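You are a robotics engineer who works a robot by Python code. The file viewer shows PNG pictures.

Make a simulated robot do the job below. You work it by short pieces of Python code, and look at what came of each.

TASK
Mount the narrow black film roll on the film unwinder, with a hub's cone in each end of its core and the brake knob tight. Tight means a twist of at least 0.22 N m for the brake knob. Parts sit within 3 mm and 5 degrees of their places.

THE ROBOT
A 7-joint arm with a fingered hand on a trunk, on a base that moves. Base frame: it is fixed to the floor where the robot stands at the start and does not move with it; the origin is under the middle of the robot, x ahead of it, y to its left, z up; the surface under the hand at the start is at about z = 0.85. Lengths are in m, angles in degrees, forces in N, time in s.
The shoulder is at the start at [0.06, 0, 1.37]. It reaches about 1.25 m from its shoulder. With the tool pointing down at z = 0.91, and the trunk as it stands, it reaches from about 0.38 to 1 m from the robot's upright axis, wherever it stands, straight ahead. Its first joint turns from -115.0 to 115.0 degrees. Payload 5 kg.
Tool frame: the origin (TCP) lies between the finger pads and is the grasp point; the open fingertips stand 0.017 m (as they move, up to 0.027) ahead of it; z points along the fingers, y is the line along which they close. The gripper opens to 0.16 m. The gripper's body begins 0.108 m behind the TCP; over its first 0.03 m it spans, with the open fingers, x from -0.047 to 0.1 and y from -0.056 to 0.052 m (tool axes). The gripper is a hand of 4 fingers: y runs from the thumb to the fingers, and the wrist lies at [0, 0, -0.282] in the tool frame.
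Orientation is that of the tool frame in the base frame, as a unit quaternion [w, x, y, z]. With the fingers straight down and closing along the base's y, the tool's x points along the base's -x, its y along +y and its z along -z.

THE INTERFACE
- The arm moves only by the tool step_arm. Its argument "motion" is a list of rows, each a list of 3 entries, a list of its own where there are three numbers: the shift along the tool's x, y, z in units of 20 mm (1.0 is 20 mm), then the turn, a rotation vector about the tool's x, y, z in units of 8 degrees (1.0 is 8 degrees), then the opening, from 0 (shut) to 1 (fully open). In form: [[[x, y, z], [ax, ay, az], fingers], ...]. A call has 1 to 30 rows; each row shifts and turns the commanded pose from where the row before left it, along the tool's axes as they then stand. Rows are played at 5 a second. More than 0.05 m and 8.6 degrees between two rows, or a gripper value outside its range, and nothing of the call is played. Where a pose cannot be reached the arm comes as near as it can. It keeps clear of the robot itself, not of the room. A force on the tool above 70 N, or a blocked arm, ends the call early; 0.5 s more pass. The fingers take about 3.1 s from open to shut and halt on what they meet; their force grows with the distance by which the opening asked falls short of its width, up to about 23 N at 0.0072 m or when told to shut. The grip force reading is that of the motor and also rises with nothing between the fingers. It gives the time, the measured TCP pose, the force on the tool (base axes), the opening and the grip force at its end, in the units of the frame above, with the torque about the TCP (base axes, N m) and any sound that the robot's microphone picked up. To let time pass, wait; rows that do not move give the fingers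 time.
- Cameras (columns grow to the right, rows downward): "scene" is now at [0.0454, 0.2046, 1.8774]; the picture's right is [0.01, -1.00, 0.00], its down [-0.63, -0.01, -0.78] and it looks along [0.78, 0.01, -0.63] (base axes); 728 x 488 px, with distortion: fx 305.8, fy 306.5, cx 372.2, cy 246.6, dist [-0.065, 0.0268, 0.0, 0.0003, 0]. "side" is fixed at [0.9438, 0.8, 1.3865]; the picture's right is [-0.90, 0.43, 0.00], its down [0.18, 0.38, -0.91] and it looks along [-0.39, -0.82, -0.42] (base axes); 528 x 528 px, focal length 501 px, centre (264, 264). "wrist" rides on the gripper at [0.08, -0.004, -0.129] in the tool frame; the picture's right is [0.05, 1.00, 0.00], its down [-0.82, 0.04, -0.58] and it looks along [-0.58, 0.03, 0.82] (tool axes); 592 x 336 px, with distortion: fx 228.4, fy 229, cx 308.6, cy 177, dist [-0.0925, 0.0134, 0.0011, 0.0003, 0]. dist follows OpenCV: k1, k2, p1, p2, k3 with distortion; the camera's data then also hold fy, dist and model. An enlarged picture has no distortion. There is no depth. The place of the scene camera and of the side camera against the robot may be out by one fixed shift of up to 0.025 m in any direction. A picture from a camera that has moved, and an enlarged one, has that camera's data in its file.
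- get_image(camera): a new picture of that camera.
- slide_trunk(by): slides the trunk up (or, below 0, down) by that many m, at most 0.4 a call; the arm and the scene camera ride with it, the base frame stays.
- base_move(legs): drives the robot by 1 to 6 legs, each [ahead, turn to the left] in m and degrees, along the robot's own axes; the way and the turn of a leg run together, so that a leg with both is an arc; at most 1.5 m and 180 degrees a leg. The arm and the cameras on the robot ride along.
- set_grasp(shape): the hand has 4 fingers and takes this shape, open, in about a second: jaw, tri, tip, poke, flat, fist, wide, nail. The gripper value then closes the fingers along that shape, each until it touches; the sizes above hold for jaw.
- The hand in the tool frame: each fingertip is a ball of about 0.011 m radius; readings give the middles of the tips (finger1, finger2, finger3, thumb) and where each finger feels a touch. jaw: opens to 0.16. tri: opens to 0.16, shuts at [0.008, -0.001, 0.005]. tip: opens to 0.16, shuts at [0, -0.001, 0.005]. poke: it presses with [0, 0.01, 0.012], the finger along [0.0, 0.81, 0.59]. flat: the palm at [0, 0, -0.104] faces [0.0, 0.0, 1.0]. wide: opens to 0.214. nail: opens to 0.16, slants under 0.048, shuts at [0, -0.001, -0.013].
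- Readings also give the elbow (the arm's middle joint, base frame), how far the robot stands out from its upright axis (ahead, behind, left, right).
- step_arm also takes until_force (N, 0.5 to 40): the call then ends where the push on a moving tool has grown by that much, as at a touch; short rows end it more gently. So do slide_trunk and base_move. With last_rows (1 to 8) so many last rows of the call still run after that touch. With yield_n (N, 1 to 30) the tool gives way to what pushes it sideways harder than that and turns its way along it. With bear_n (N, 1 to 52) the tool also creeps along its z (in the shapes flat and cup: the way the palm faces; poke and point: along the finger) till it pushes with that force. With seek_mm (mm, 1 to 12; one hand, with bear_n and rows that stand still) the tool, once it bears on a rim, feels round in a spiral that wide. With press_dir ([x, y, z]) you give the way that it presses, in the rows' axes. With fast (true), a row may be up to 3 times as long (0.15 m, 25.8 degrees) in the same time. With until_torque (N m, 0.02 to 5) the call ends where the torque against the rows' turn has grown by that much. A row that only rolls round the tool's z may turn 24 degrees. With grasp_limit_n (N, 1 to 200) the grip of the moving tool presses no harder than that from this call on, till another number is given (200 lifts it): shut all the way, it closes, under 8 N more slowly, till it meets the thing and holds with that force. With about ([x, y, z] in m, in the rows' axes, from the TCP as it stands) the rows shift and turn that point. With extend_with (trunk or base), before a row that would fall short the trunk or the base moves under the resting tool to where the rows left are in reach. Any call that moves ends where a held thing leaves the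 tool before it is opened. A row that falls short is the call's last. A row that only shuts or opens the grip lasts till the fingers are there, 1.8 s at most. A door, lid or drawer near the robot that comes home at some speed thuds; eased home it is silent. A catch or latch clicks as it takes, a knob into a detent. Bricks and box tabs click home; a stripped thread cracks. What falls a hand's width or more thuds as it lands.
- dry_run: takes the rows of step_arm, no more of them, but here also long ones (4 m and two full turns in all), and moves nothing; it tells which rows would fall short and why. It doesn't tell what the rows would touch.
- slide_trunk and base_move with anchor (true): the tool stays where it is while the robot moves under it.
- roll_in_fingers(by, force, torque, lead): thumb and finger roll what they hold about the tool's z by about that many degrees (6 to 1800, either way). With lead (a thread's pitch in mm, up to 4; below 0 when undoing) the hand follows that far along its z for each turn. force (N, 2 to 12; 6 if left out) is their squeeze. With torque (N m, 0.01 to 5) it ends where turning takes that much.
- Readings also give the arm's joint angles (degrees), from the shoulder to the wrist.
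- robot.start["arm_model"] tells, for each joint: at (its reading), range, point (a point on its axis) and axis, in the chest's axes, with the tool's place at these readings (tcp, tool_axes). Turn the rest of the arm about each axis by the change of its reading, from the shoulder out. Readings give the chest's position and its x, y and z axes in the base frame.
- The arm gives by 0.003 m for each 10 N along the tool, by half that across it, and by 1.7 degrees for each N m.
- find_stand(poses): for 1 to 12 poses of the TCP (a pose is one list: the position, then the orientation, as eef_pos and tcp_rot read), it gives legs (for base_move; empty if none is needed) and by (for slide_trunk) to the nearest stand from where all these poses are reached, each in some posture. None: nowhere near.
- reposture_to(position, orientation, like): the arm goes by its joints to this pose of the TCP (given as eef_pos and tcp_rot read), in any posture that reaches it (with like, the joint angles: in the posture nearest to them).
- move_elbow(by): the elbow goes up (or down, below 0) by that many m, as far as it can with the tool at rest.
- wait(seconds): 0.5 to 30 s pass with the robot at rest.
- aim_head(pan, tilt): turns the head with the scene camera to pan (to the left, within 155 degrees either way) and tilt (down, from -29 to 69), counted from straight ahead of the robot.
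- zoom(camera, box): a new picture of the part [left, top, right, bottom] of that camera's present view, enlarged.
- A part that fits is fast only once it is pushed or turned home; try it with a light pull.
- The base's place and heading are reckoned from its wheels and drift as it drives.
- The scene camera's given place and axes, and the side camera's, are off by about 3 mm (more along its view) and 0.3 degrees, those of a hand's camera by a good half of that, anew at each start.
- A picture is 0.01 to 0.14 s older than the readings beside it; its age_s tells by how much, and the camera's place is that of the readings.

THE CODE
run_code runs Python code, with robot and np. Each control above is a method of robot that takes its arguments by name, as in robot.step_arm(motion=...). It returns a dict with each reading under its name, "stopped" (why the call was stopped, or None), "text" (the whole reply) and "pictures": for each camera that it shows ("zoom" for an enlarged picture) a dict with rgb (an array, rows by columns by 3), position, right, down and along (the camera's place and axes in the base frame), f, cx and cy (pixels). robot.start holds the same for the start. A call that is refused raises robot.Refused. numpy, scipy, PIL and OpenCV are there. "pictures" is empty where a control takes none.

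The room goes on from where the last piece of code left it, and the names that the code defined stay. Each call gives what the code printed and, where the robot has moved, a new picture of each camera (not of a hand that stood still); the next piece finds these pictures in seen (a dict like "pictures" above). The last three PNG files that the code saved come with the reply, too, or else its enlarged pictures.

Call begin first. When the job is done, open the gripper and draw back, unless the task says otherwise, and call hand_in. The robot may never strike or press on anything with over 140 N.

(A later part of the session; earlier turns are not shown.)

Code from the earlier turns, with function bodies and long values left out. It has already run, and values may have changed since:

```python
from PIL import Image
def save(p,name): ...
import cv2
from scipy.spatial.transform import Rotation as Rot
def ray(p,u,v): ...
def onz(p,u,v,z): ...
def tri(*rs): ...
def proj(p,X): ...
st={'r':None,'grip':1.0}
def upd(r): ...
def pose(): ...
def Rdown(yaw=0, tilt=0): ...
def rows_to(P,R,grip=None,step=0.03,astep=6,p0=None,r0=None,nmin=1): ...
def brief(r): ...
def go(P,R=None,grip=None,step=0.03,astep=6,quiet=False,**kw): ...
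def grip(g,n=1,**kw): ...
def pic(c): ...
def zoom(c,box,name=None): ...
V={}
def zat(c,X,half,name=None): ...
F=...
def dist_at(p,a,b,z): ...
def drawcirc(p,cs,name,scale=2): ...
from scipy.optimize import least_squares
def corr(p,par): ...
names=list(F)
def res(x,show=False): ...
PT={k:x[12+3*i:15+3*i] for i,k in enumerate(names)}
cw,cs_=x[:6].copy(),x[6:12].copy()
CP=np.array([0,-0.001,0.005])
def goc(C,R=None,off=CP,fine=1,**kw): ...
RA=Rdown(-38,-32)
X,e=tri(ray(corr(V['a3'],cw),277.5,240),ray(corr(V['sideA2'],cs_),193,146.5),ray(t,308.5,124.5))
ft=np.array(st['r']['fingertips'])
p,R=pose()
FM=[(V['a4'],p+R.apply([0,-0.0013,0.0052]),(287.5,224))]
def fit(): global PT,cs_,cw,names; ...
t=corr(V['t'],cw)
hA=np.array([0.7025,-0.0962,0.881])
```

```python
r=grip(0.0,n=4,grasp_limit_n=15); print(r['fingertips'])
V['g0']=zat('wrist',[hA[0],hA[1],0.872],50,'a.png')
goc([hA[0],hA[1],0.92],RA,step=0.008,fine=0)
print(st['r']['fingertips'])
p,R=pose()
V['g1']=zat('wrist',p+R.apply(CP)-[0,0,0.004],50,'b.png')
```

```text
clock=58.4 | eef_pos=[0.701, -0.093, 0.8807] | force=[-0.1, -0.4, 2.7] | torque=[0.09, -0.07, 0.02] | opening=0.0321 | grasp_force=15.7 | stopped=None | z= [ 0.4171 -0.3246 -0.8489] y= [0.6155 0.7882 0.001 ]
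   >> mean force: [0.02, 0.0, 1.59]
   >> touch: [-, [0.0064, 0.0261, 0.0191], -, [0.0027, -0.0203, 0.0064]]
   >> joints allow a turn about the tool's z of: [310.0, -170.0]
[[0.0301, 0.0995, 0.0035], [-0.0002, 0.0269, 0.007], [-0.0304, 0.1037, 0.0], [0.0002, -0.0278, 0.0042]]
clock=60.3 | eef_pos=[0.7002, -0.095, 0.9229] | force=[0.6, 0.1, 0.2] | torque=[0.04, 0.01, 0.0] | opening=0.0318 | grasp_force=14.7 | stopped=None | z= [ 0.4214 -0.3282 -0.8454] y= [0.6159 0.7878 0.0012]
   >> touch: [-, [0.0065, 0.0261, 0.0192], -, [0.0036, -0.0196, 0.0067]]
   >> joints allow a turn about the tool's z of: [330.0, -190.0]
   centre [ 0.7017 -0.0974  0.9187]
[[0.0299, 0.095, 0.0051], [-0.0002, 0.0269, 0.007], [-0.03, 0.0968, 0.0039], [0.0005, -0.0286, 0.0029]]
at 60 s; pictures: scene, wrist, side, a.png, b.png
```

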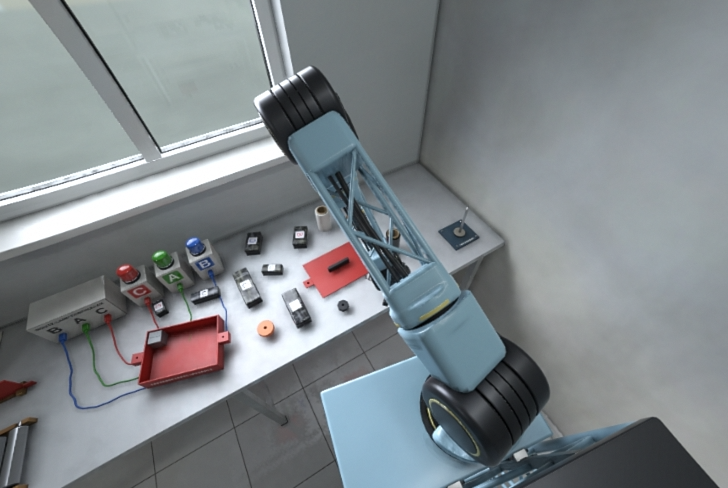

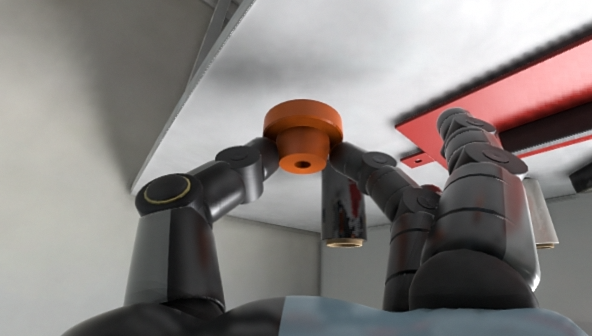

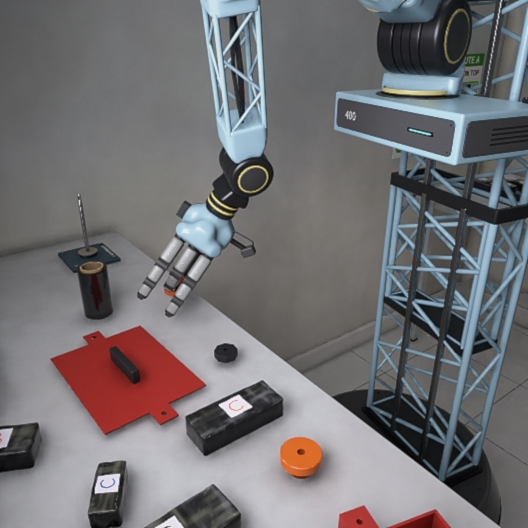

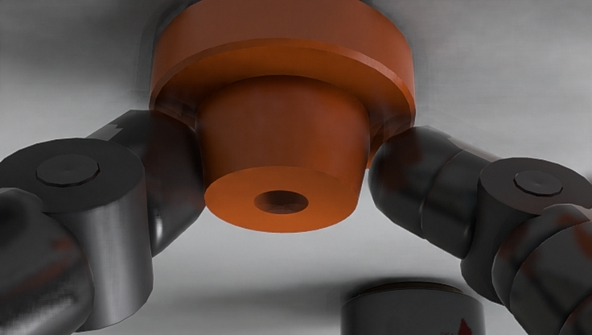

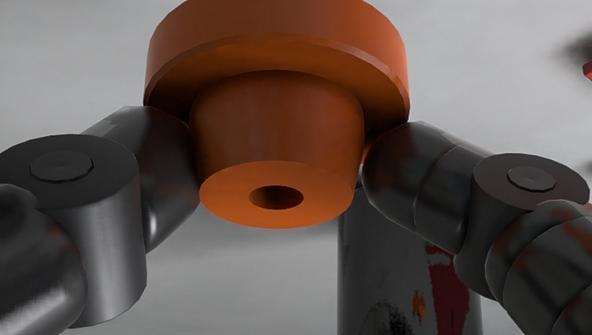

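```python
SP=np.array([0.8323,-0.4465])
goc([hA[0],hA[1]-0.02,1.09],RA,step=0.02,fine=0,quiet=True)
goc([SP[0],SP[1],1.09],RA,step=0.02,fine=0,quiet=True)
goc([SP[0],SP[1],1.067],RA,step=0.008,fine=2)
upd(robot.wait(seconds=0.5))
def look(C,hw=60,hs=44,hc=41):
    a=zat('wrist',C,hw,'a.png'); b=zat('side',C,hs,'b.png'); c=zat('scene',C,hc,'c.png'); return a,b,c
w,s,c=look([SP[0],SP[1],1.04])
```

```text
clock=68.8 | eef_pos=[0.8304, -0.4452, 1.071] | force=[1.0, -0.3, -0.4] | torque=[0.04, 0.03, -0.02] | opening=0.0312 | grasp_force=15.1 | stopped=None | z= [ 0.4207 -0.3252 -0.8469] y= [0.6137 0.7895 0.0017]
   >> touch: [-, [0.0048, 0.0246, 0.0188], -, [0.0021, -0.0199, 0.0059]]
   >> joints allow a turn about the tool's z of: [360.0, -210.0]
   centre [ 0.8319 -0.4476  1.0668]
at 69 s; pictures: scene, wrist, side, a.png, b.png, c.png
```

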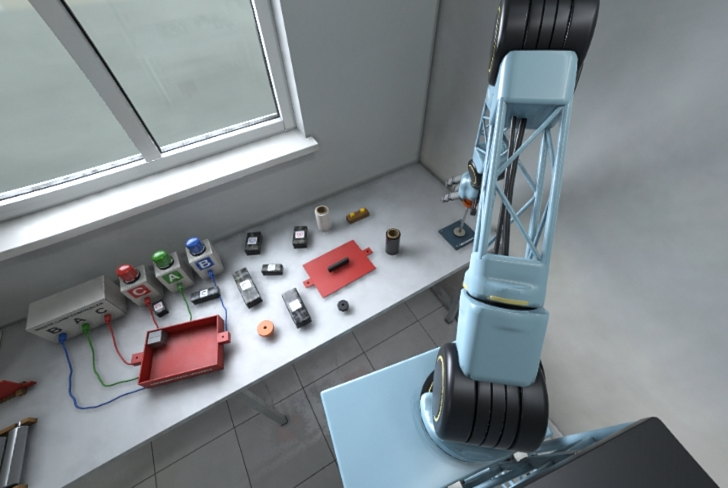

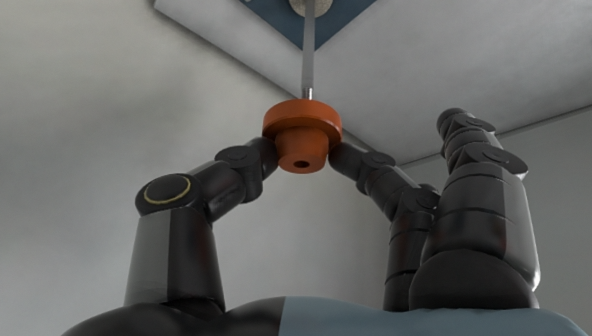

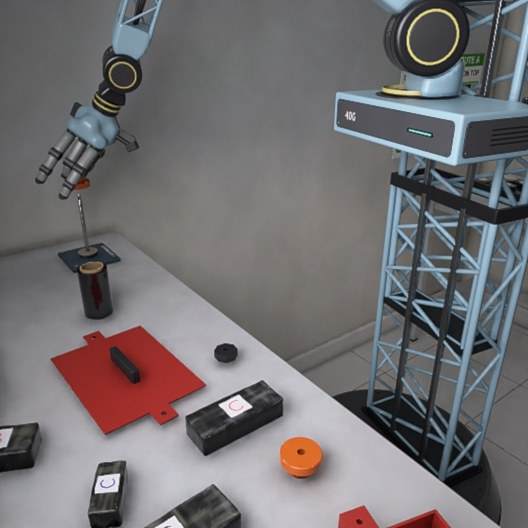

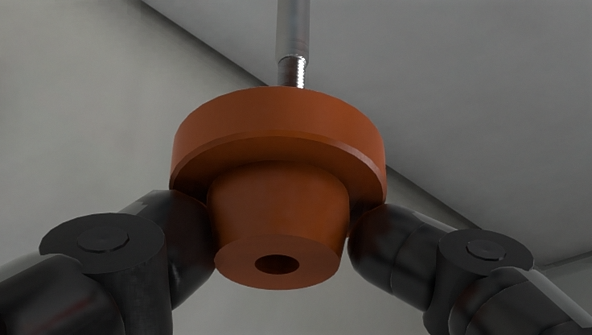

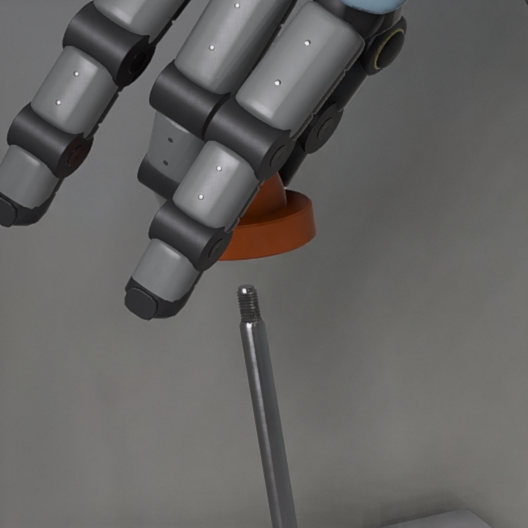

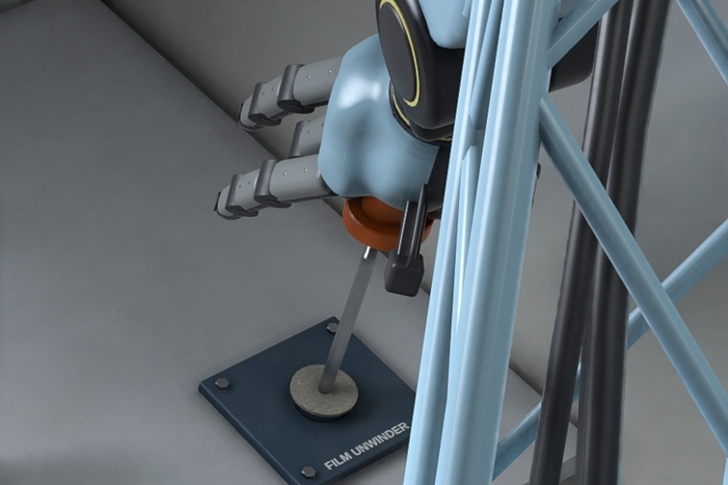

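```python
def circ(C,rad,ax,n=72):
    ax=np.array(ax,float);ax/=np.linalg.norm(ax)
    e1=np.cross(ax,[0,1,0]);e1/=np.linalg.norm(e1);e2=np.cross(ax,e1)
    t=np.linspace(0,2*np.pi,n,endpoint=False)[:,None]
    return np.array(C)+rad*(np.cos(t)*e1+np.sin(t)*e2)
def hub_rings(B,ax,flip=False):
    # B: centre of the flange's flat face; ax: toward the cone
    ax=np.array(ax,float);ax/=np.linalg.norm(ax)
    return [circ(B+ax*h,r,ax) for h,r in [(0,0.027),(0.001,0.028),(0.013,0.028),(0.014,0.027),(0.014,0.0187),(0.032,0.0157),(0.032,0.0056)]]
def sp_rings(S=None):
    S=SP if S is None else S
    return [circ([S[0],S[1],z],r,[0,0,1],24) for z,r in [(1.0207,0.003),(1.019,0.004),(1.006,0.004),(1.005,0.005),(0.96,0.005),(0.92,0.005),(0.87,0.005),(0.87,0.0235)]]
def overlay(p,rings,name,scale=2,col=(0,255,0),gain=1.5):
    im=cv2.resize(np.clip(p['rgb']*float(gain),0,255).astype(np.uint8),None,fx=scale,fy=scale,interpolation=cv2.INTER_CUBIC).copy()
    for rg in rings:
        for u,v in proj(p,rg)*scale:
            if abs(u)<1e4 and abs(v)<1e4: cv2.circle(im,(int(round(u)),int(round(v))),1,col,-1)
    Image.fromarray(im).save(name)
p,R=pose(); C=p+R.apply(CP)
B=C-[0,0,0.0268]
overlay(corr(w,cw),hub_rings(B,[0,0,1])+sp_rings(),'a.png')
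overlay(corr(s,cs_),hub_rings(B,[0,0,1])+sp_rings(),'b.png')
```

```text
at 69 s; pictures: a.png, b.png
```

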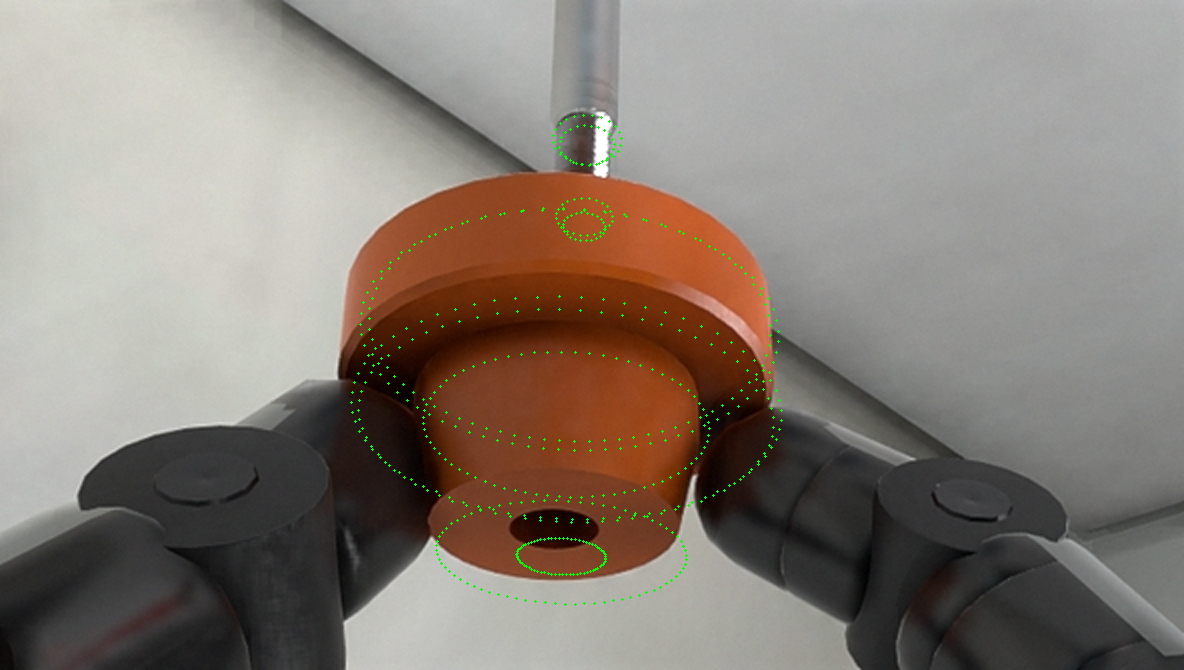

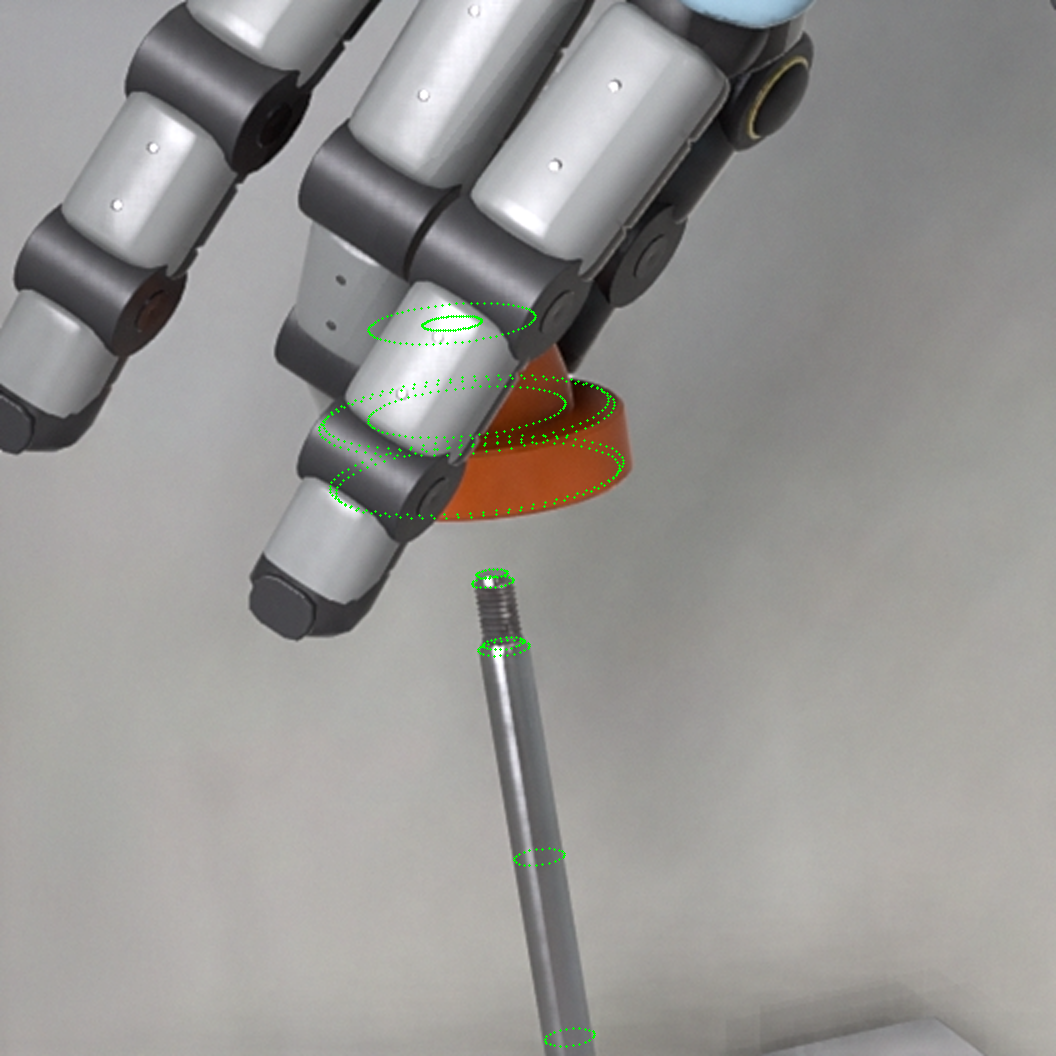

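```python
def ringdist(p,ring,pts):
    uv=proj(p,ring).astype(np.float32).reshape(-1,1,2)
    return [cv2.pointPolygonTest(uv,(float(u),float(v)),True) for u,v in pts]
def hulldist(p,rings,pts):
    uv=cv2.convexHull(proj(p,np.concatenate(rings)).astype(np.float32).reshape(-1,1,2))
    return [cv2.pointPolygonTest(uv,(float(u),float(v)),True) for u,v in pts]
def omask(p):
    hsv=cv2.cvtColor(cv2.GaussianBlur(p['rgb'],(3,3),0),cv2.COLOR_RGB2HSV)
    m=((hsv[...,0]<20)|(hsv[...,0]>172))&(hsv[...,1]>105)&(hsv[...,2]>35)
    m=cv2.morphologyEx(m.astype(np.uint8),cv2.MORPH_OPEN,np.ones((3,3)))
    cs,_=cv2.findContours(m,cv2.RETR_EXTERNAL,cv2.CHAIN_APPROX_NONE)
    return max(cs,key=cv2.contourArea)[:,0,:].astype(float)
W=corr(w,cw);Sd=corr(s,cs_)
cwp=omask(w);csp=omask(s)
wf=cwp[cwp[:,1]<180][::4]; wt=cwp[(cwp[:,1]>272)][::3]
sf=csp[((csp[:,1]>235)&(csp[:,0]>228))|(csp[:,0]>309)][::2]
def f(x):
    rg=hub_rings(x[:3],[x[3],x[4],1])
    o=hulldist(W,rg[:4],wf)+ringdist(W,rg[5],wt)+ringdist(W,rg[5],[(277.5,234)])*4+ringdist(W,rg[3],[(279,135.5)])*4+ringdist(W,rg[4],[(279,160)])*4
    o+=list((proj(W,rg[6].mean(0))[0]-[277,264])*3)
    o+=hulldist(Sd,rg[:4],sf)
    return np.array(o)
so=least_squares(f,np.r_[B,0,0],diff_step=None,jac='3-point',x_scale=[1e-3]*3+[1e-2]*2,loss='soft_l1') 
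def lsq(f,x0,h,it=12):
    x=np.array(x0,float);h=np.array(h,float)
    for _ in range(it):
        r0=f(x);J=np.stack([(f(x+np.eye(len(x))[i]*h)-f(x-np.eye(len(x))[i]*h))/(2*h[i]) for i in range(len(x))],1)
        wt_=1/np.sqrt(np.sqrt(1+r0**2))
        x=x-np.linalg.lstsq(J*wt_[:,None],r0*wt_,rcond=None)[0]
    return x,np.sqrt(np.mean(f(x)**2))
x,e=lsq(f,np.r_[B,0,0],[2e-4]*3+[4e-3]*2);print(x,e,'nominal',B,'spindle',SP)
overlay(W,hub_rings(x[:3],[x[3],x[4],1])+sp_rings(),'a.png')
overlay(Sd,hub_rings(x[:3],[x[3],x[4],1])+sp_rings(),'b.png')
```

```text
[ 0.8306 -0.445   1.0371 -0.0733 -0.1179] 16.969109395092115 nominal [ 0.8317 -0.4477  1.04  ] spindle [ 0.8323 -0.4465]
at 69 s; pictures: a.png, b.png
```

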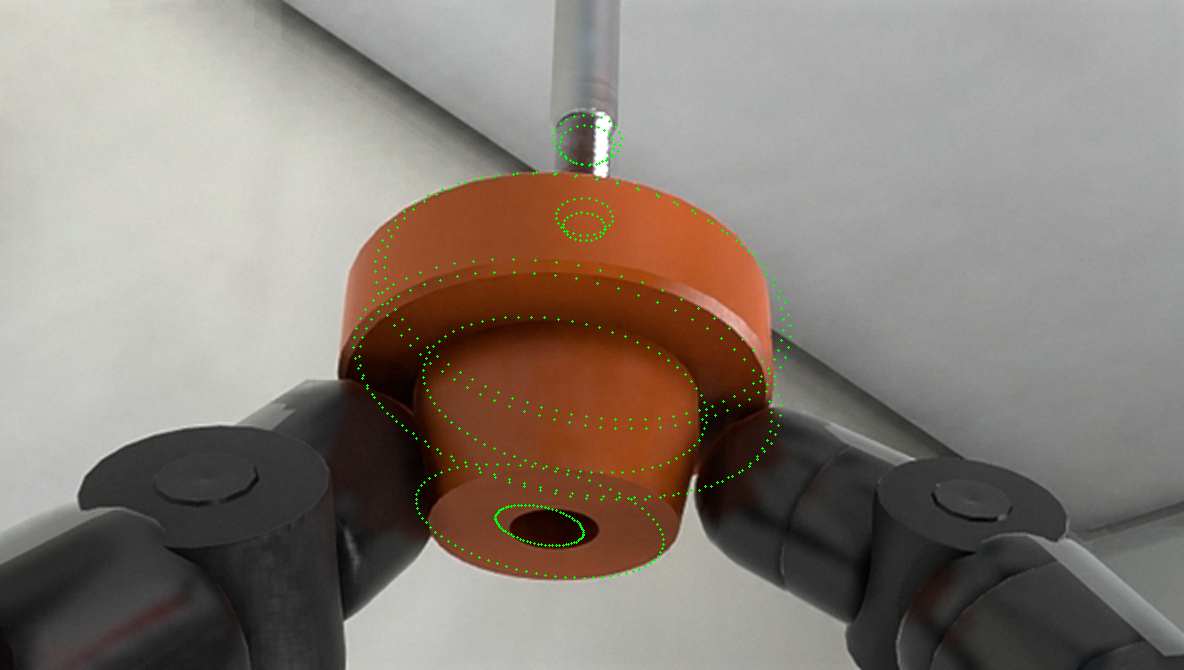

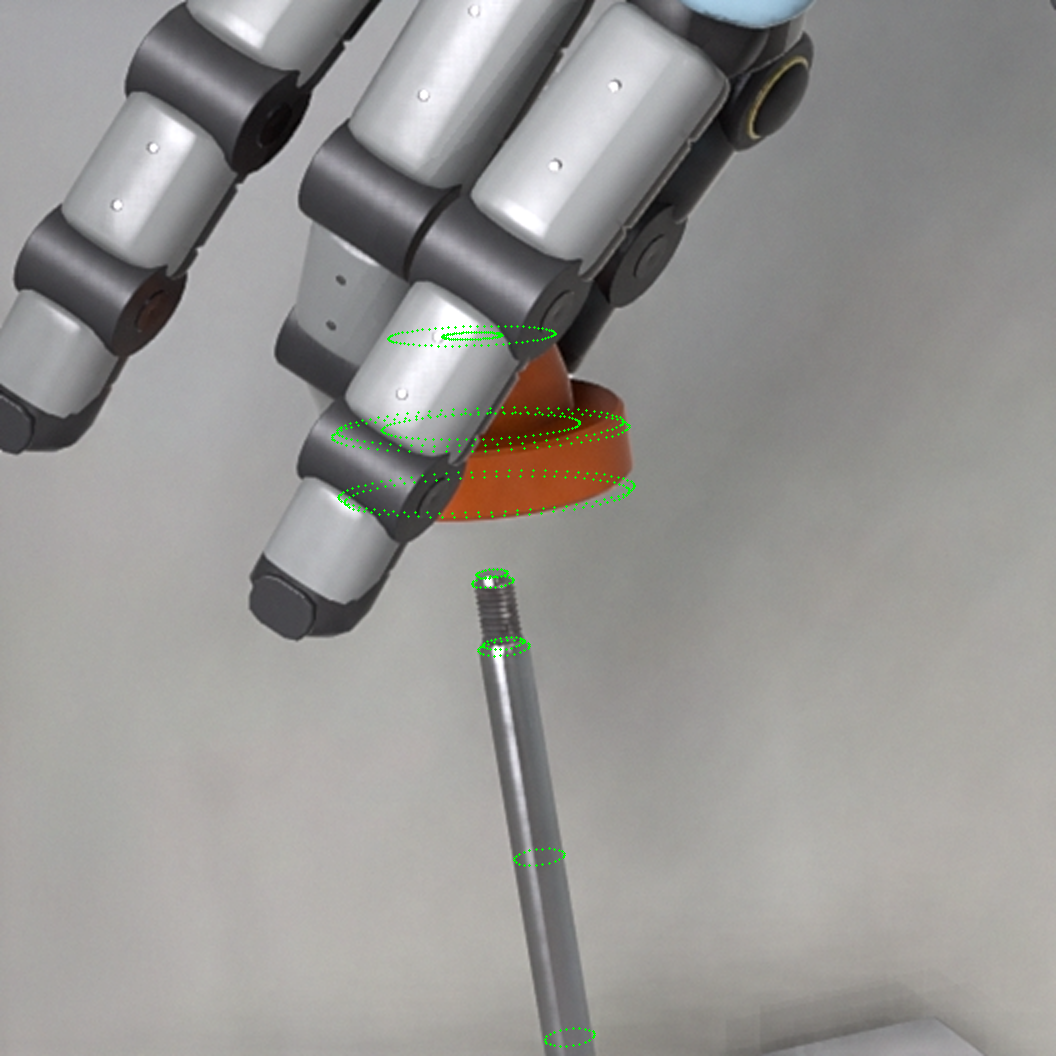

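```python
wf=np.array([(558,172),(450,188),(380,233),(347,285),(340,370),(660,195),(730,235),(768,298),(774,390)])/2
wt=np.array([(428,520),(682,535),(555,580),(555,468),(470,563),(640,568)])/2
sf=np.array([(440,521),(520,515),(590,497),(632,465),(626,410)])/2
def f(x):
    rg=hub_rings(x[:3],[x[3],x[4],1])
    Wq=dict(W);Wq['cy']=W['cy']+x[5]
    o=hulldist(Wq,rg[:4],wf)+ringdist(Wq,rg[5],wt)+ringdist(Wq,rg[3],[(279,135.5)])+ringdist(Wq,rg[4],[(279,160)])
    o+=list((proj(Wq,rg[6].mean(0))[0]-[277,264])*2)
    o+=hulldist(Sd,rg[:4],sf)+[x[5]/20]
    return np.array(o)
x,e=lsq(f,np.r_[B,0,0,0],[2e-4]*3+[4e-3]*2+[0.5]);print(x,e,'nominal',B,'spindle',SP);print(f(x))
Wq=dict(W);Wq['cy']=W['cy']+x[5]
overlay(Wq,hub_rings(x[:3],[x[3],x[4],1])+sp_rings(),'a.png')
overlay(Sd,hub_rings(x[:3],[x[3],x[4],1])+sp_rings(),'b.png')
```

```text
[  0.8298  -0.4481   1.04    -0.0144   0.0353 -10.2056] 0.7301346012019471 nominal [ 0.8317 -0.4477  1.04  ] spindle [ 0.8323 -0.4465]
[-1.2153 -1.3549  0.7176 -0.9581  0.1926  0.9068  0.9946  0.025  -0.4114
  0.3499 -1.2934 -0.0293  0.7808  0.5044 -0.6807 -1.0935  0.7669  0.4284
  0.5056 -0.7024 -0.0104  0.605   0.2631 -0.1662 -0.5103]
at 69 s; pictures: a.png, b.png
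```

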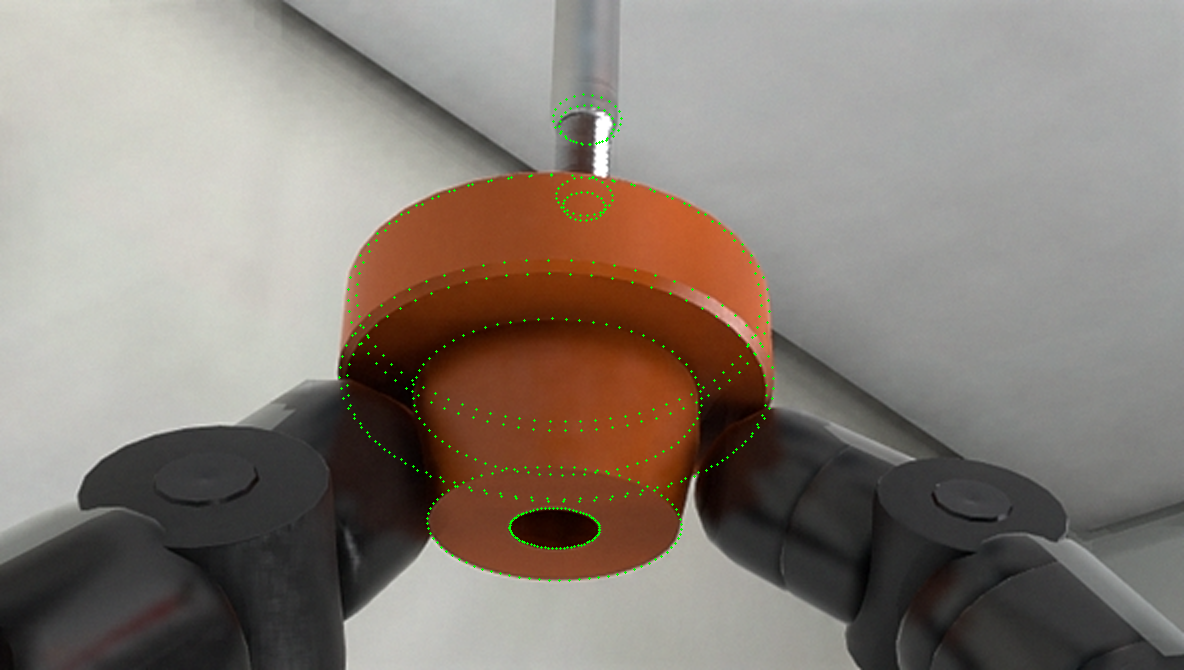

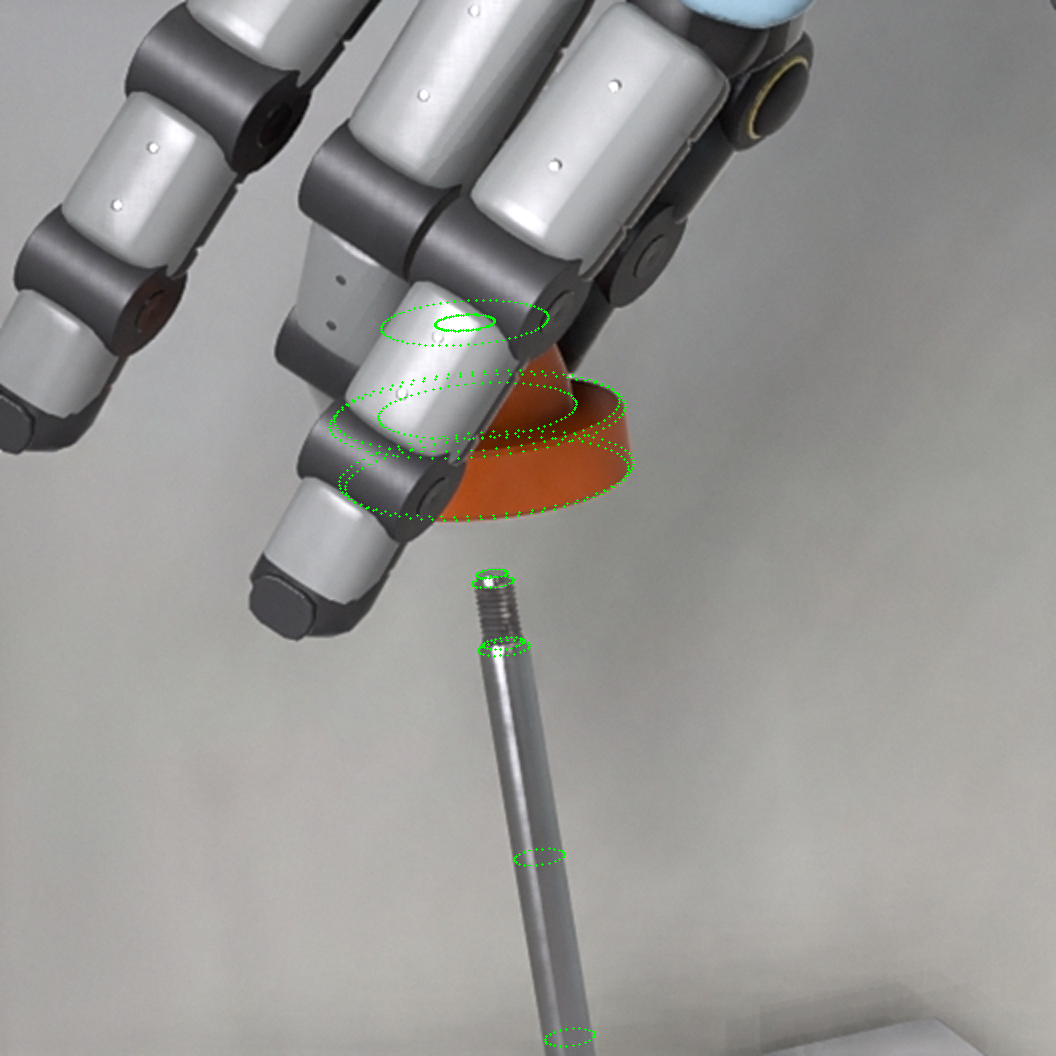

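```python
p,R=pose()
offB=R.inv().apply(x[:3]-p); axT=R.inv().apply([x[3],x[4],1])
def upright(R,axT,k=1.0):
    a=R.apply(axT);a/=np.linalg.norm(a); v=np.cross(a,[0,0,1])
    return Rot.from_rotvec(v*k)*R
R1=upright(R,axT,0.8)
goc([SP[0]-0.0001,SP[1]-0.0002,1.026],R1,off=offB,step=0.004,fine=1)
upd(robot.wait(seconds=0.5))
def show_hub(offB,axT,C=None,dcy=-8):
    p,R=pose();B=p+R.apply(offB)
    w=zat('wrist',B if C is None else C,60); s=zat('side',B if C is None else C,44)
    W=corr(w,cw);W['cy']+=dcy
    overlay(W,hub_rings(B,R.apply(axT))+sp_rings(),'a.png')
    overlay(corr(s,cs_),hub_rings(B,R.apply(axT))+sp_rings(),'b.png')
    print('B',B,R.apply(axT))
    return w,s
w,s=show_hub(offB,axT,dcy=-10)
```

```text
clock=71.1 | eef_pos=[0.8332, -0.4466, 1.0545] | force=[0.3, 0.1, -0.9] | torque=[0.0, 0.01, -0.02] | opening=0.0313 | grasp_force=15.1 | stopped=None | z= [ 0.4042 -0.2968 -0.8652] y= [0.6132 0.7897 0.0156]
   >> touch: [-, [0.0046, 0.0249, 0.019], -, [0.0023, -0.0204, 0.0062]]
   >> joints allow a turn about the tool's z of: [360.0, -210.0]
   centre [ 0.8322 -0.4484  1.0234]
B [ 0.832  -0.4484  1.0237] [0.0051 0.0024 1.0007]
at 72 s; pictures: scene, wrist, side, a.png, b.png
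```

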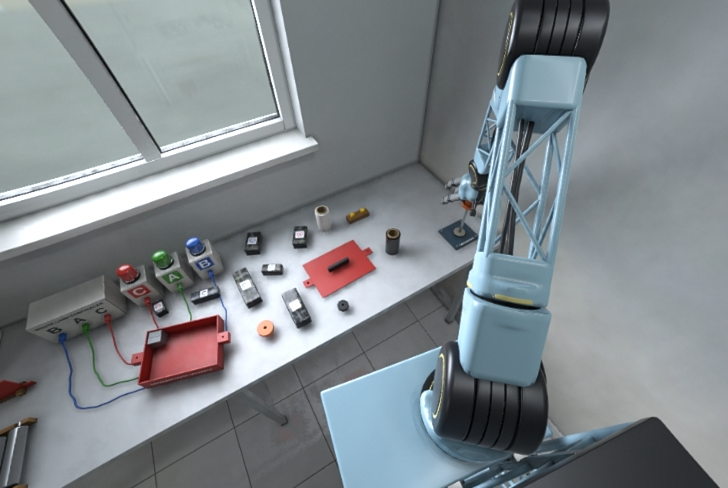

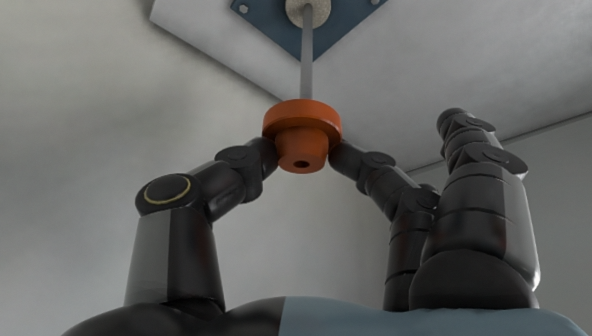

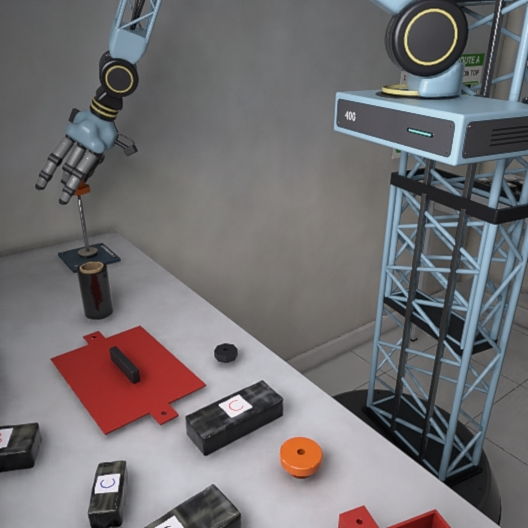

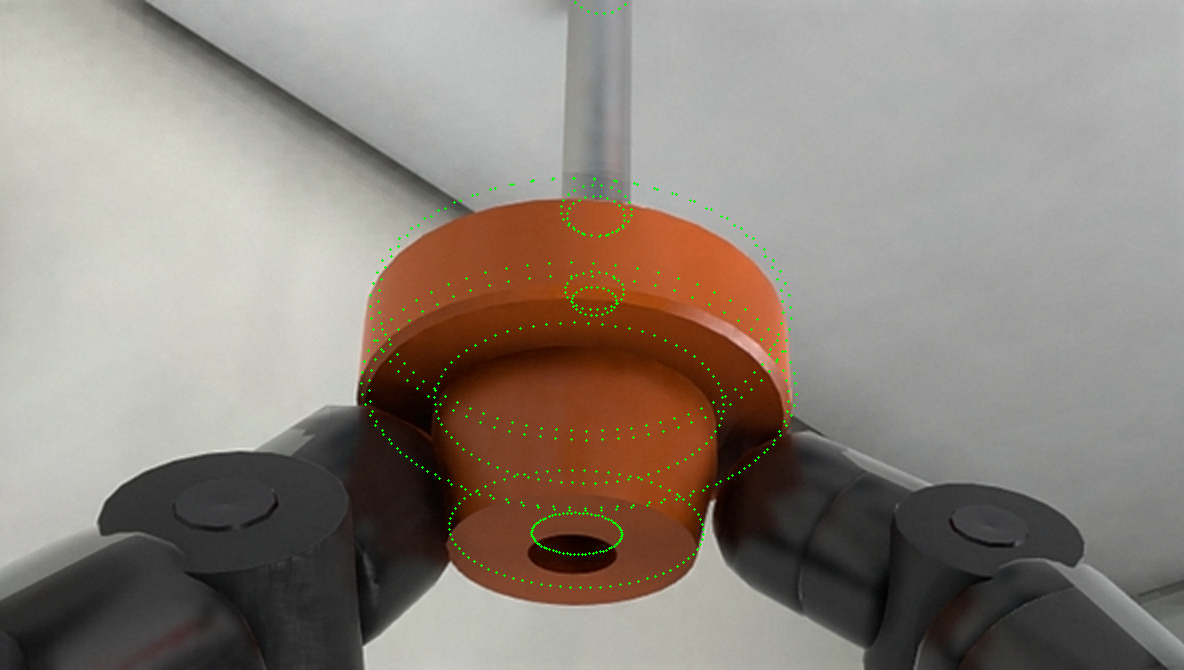

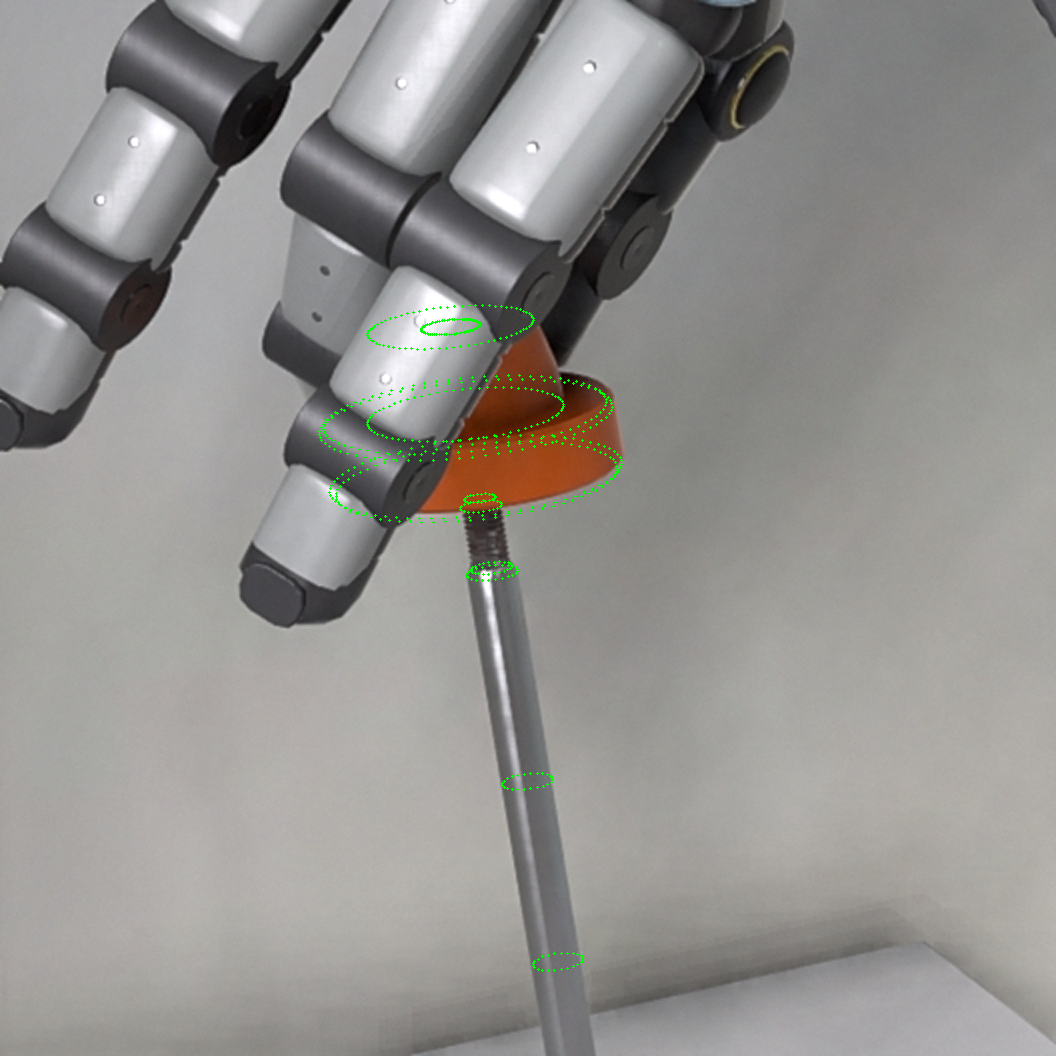

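```python
def camtool(pc,r):
    q=r['tcp_rot'];R=Rot.from_quat([q[1],q[2],q[3],q[0]])
    return R.inv().apply(np.array(pc['position'])-r['eef_pos']),R.inv().apply(pc['along']),R.inv().apply(pc['right'])
print(camtool(robot.start['pictures']['wrist'],robot.start))
print(camtool(w,st['r']))
print(R.inv().apply(np.array(Wq['position'])-p), R.inv().apply(np.array(W['position'])-p))
r=robot.get_image(camera='wrist');print(r['text']);print(r.keys())
print(st['r']['text'])
print(V['t']['position'],W['position'],w['position'],p)
```

```text
(array([ 0.0801, -0.0048, -0.1283]), array([-0.5756,  0.0291,  0.8172]), array([0.0519, 0.9987, 0.0011]))
(array([ 0.0797, -0.003 , -0.1278]), array([-0.5761,  0.0268,  0.8169]), array([0.0504, 0.9987, 0.0028]))
[ 0.0829 -0.001  -0.128 ] [ 0.0829 -0.001  -0.128 ]
taken
dict_keys(['stopped', 'text', 'taken', 'pictures'])
clock: 71.6
eef_pos: [0.833, -0.4466, 1.0548]
tcp_rot: [0.248, 0.315, 0.913, -0.077]
force: [0.3, 0.1, -0.8]
mean force: [0.44, -0.14, -0.41]
torque: [0.0, 0.05, 0.0]
opening: 0.0313
grasp_force: 15.2
shape: tip
fingertips: [[0.0299, 0.095, 0.0051], [-0.0004, 0.0261, 0.0068], [-0.03, 0.0938, 0.0044], [-0.0001, -0.0291, 0.0036]]
touch: [-, [0.0049, 0.0246, 0.0187], -, [0.0025, -0.0202, 0.0059]]
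joint angles: [31.6, 44.9, -4.6, 109.0, -26.3, -4.4, -59.2]
elbow: [0.5334, -0.2013, 1.6943]
trunk travel left (down, up): [-0.725, 0.265]
robot x, y, heading: [0.1545, -0.0011, -0.0]
stands out: [0.782, 0.31, 0.35, 0.504]
chest position: [0.1498, 0.0002, 1.3707]
chest axes: [[1.0, -0.0032, -0.0001], [0.0032, 1.0, 0.0002], [0.0001, -0.0002, 1.0]]
head pan, tilt: [-20.0, 51.9]
[ 0.5925 -0.0141  0.9461] [ 0.7204 -0.3613  1.1353] [ 0.7254 -0.3683  1.1254] [ 0.8302 -0.4453  1.071 ]
at 72 s; pictures: none, as the robot has not moved
```

```python
def rel(d,step=0.005,tail=0,quiet=False,**kw):
    R=pose()[1]; d=np.array(d,float); n=int(max(1,np.ceil(np.linalg.norm(d)/step-1e-9)))
    row=[(R.inv().apply(d/n)/0.02).tolist(),[0,0,0],st['grip']]
    rows=[row]*n+[[[0,0,0],[0,0,0],st['grip']]]*tail
    for i in range(0,len(rows),30):
        r=upd(robot.step_arm(motion=rows[i:i+30],**kw))
        if r['stopped']: break
    if not quiet: brief(r)
    return r
rel([0.0003,0.0027,0],tail=3)
BW=[244,70,364,190]
def two(C,hs=44,box=[200,60,412,180]):
    w=zoom('wrist',box); s=zat('side',C,hs)
    overlay(corr(w,cw),[],'a.png'); overlay(corr(s,cs_),sp_rings(),'b.png')
    return w,s
w,s=two([SP[0],SP[1],1.02])
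```

```text
clock=72.5 | eef_pos=[0.8337, -0.443, 1.0555] | force=[0.1, 0.1, -0.8] | torque=[-0.01, -0.02, -0.03] | opening=0.0313 | grasp_force=15.2 | stopped=None | z= [ 0.4042 -0.2968 -0.8652] y= [0.6132 0.7897 0.0156]
   >> mean force: [0.08, -0.27, -0.69]
   >> touch: [-, [0.0044, 0.0251, 0.0192], -, [0.002, -0.0197, 0.0059]]
   >> joints allow a turn about the tool's z of: [360.0, -210.0]
at 73 s; pictures: scene, wrist, side, a.png, b.png
```

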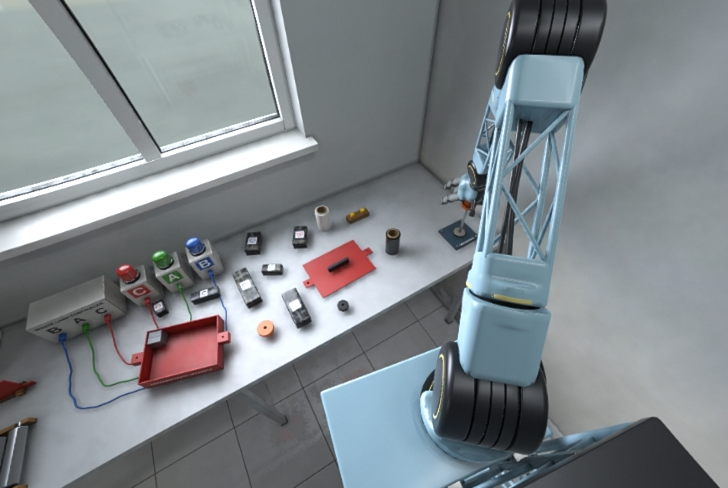

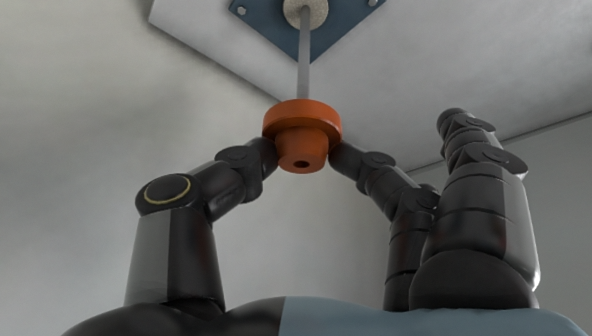

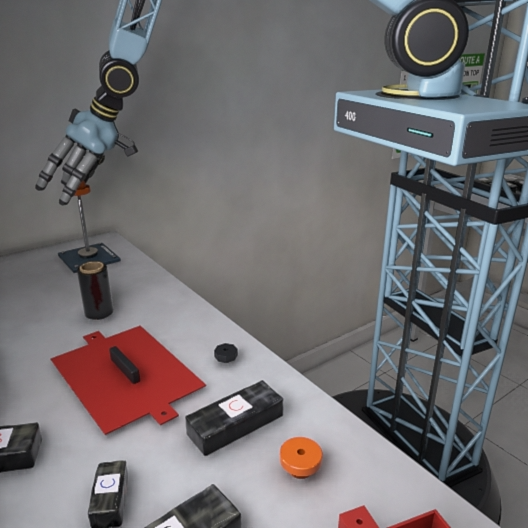

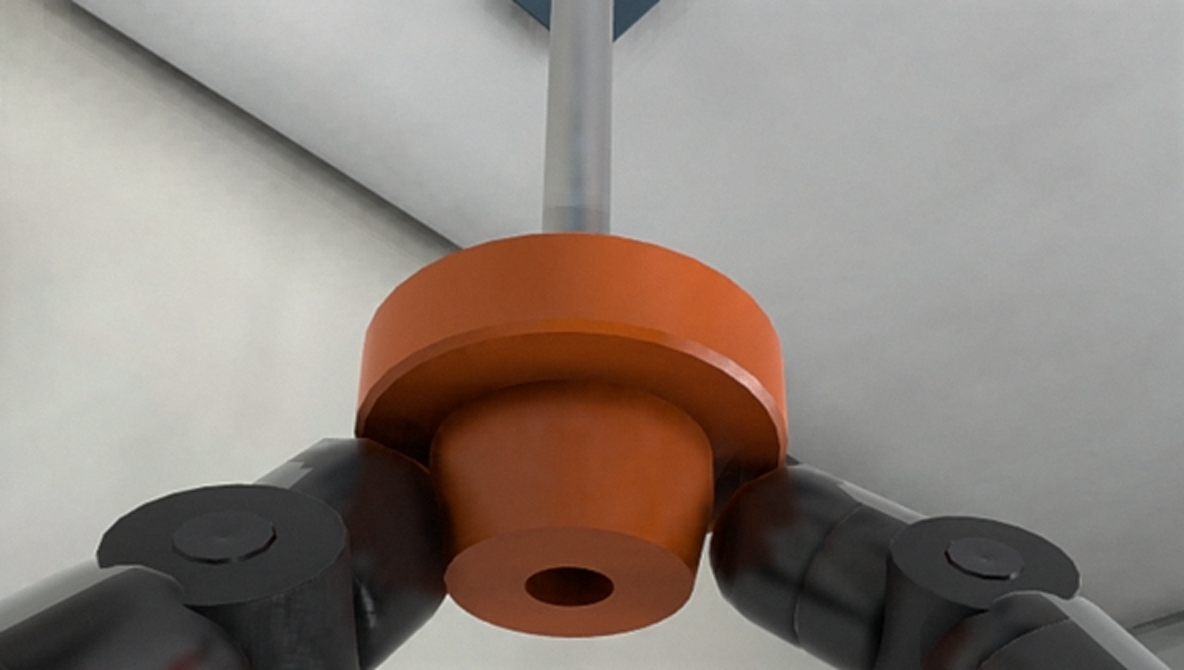

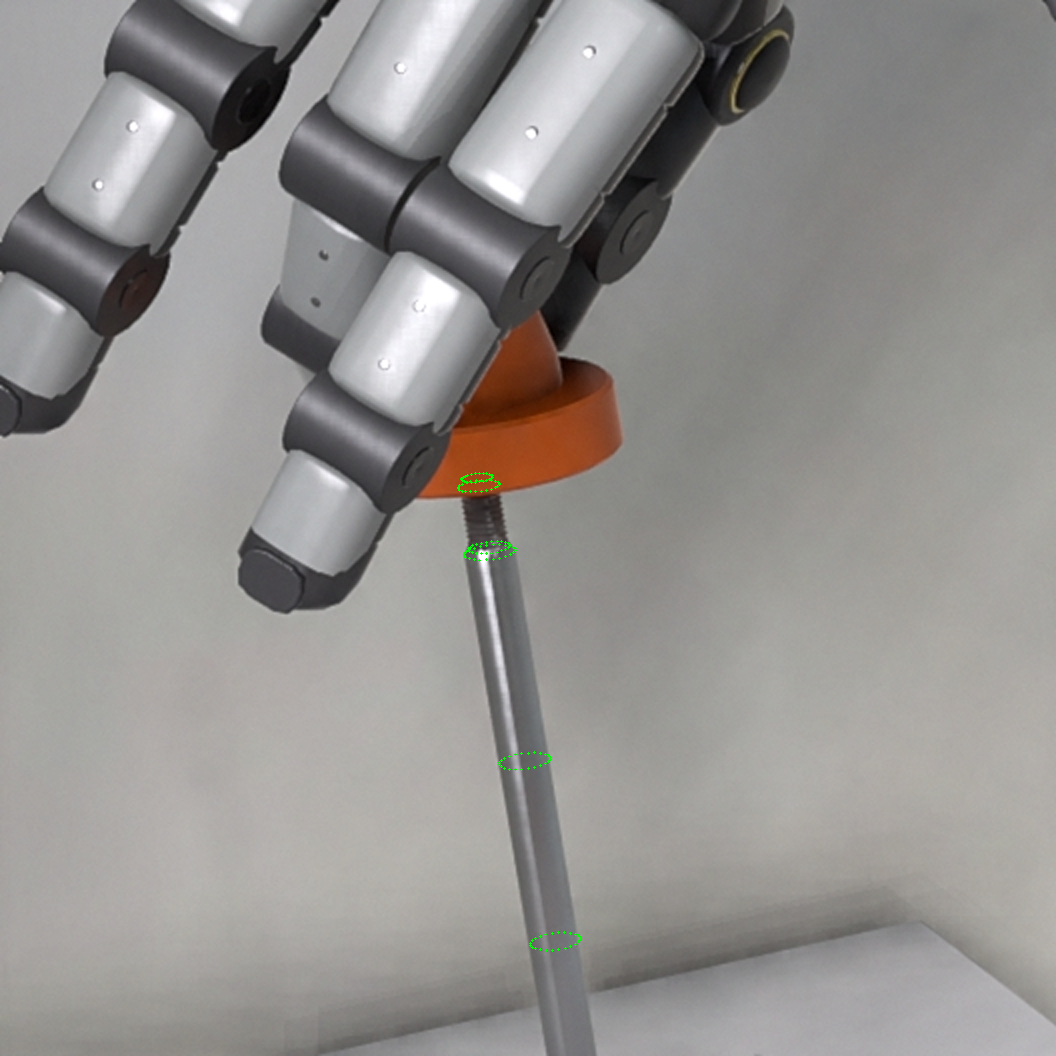

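```python
r=rel([0,0,-0.04],step=0.002,until_force=4)
w,s=two([SP[0],SP[1],1.0])
```

```text
clock=75.5 | eef_pos=[0.8322, -0.4422, 1.0375] | force=[0.0, -0.1, 0.9] | torque=[-0.02, 0.0, 0.01] | opening=0.0313 | grasp_force=15.2 | stopped=stopped in row 12: the force on the tool changed by as much as was asked; the commanded pose now lies on the row's line, as far along as the tool got | z= [ 0.4042 -0.2968 -0.8652] y= [0.6132 0.7897 0.0156]
   >> touch: [-, [0.0043, 0.025, 0.02], -, [0.0028, -0.0201, 0.007]]
   >> joints allow a turn about the tool's z of: [360.0, -210.0]
   >> stopped in row 12: the force on the tool changed by as much as was asked; the commanded pose now lies on the row's line, as far along as the tool got
at 75 s; pictures: scene, wrist, side, a.png, b.png
```

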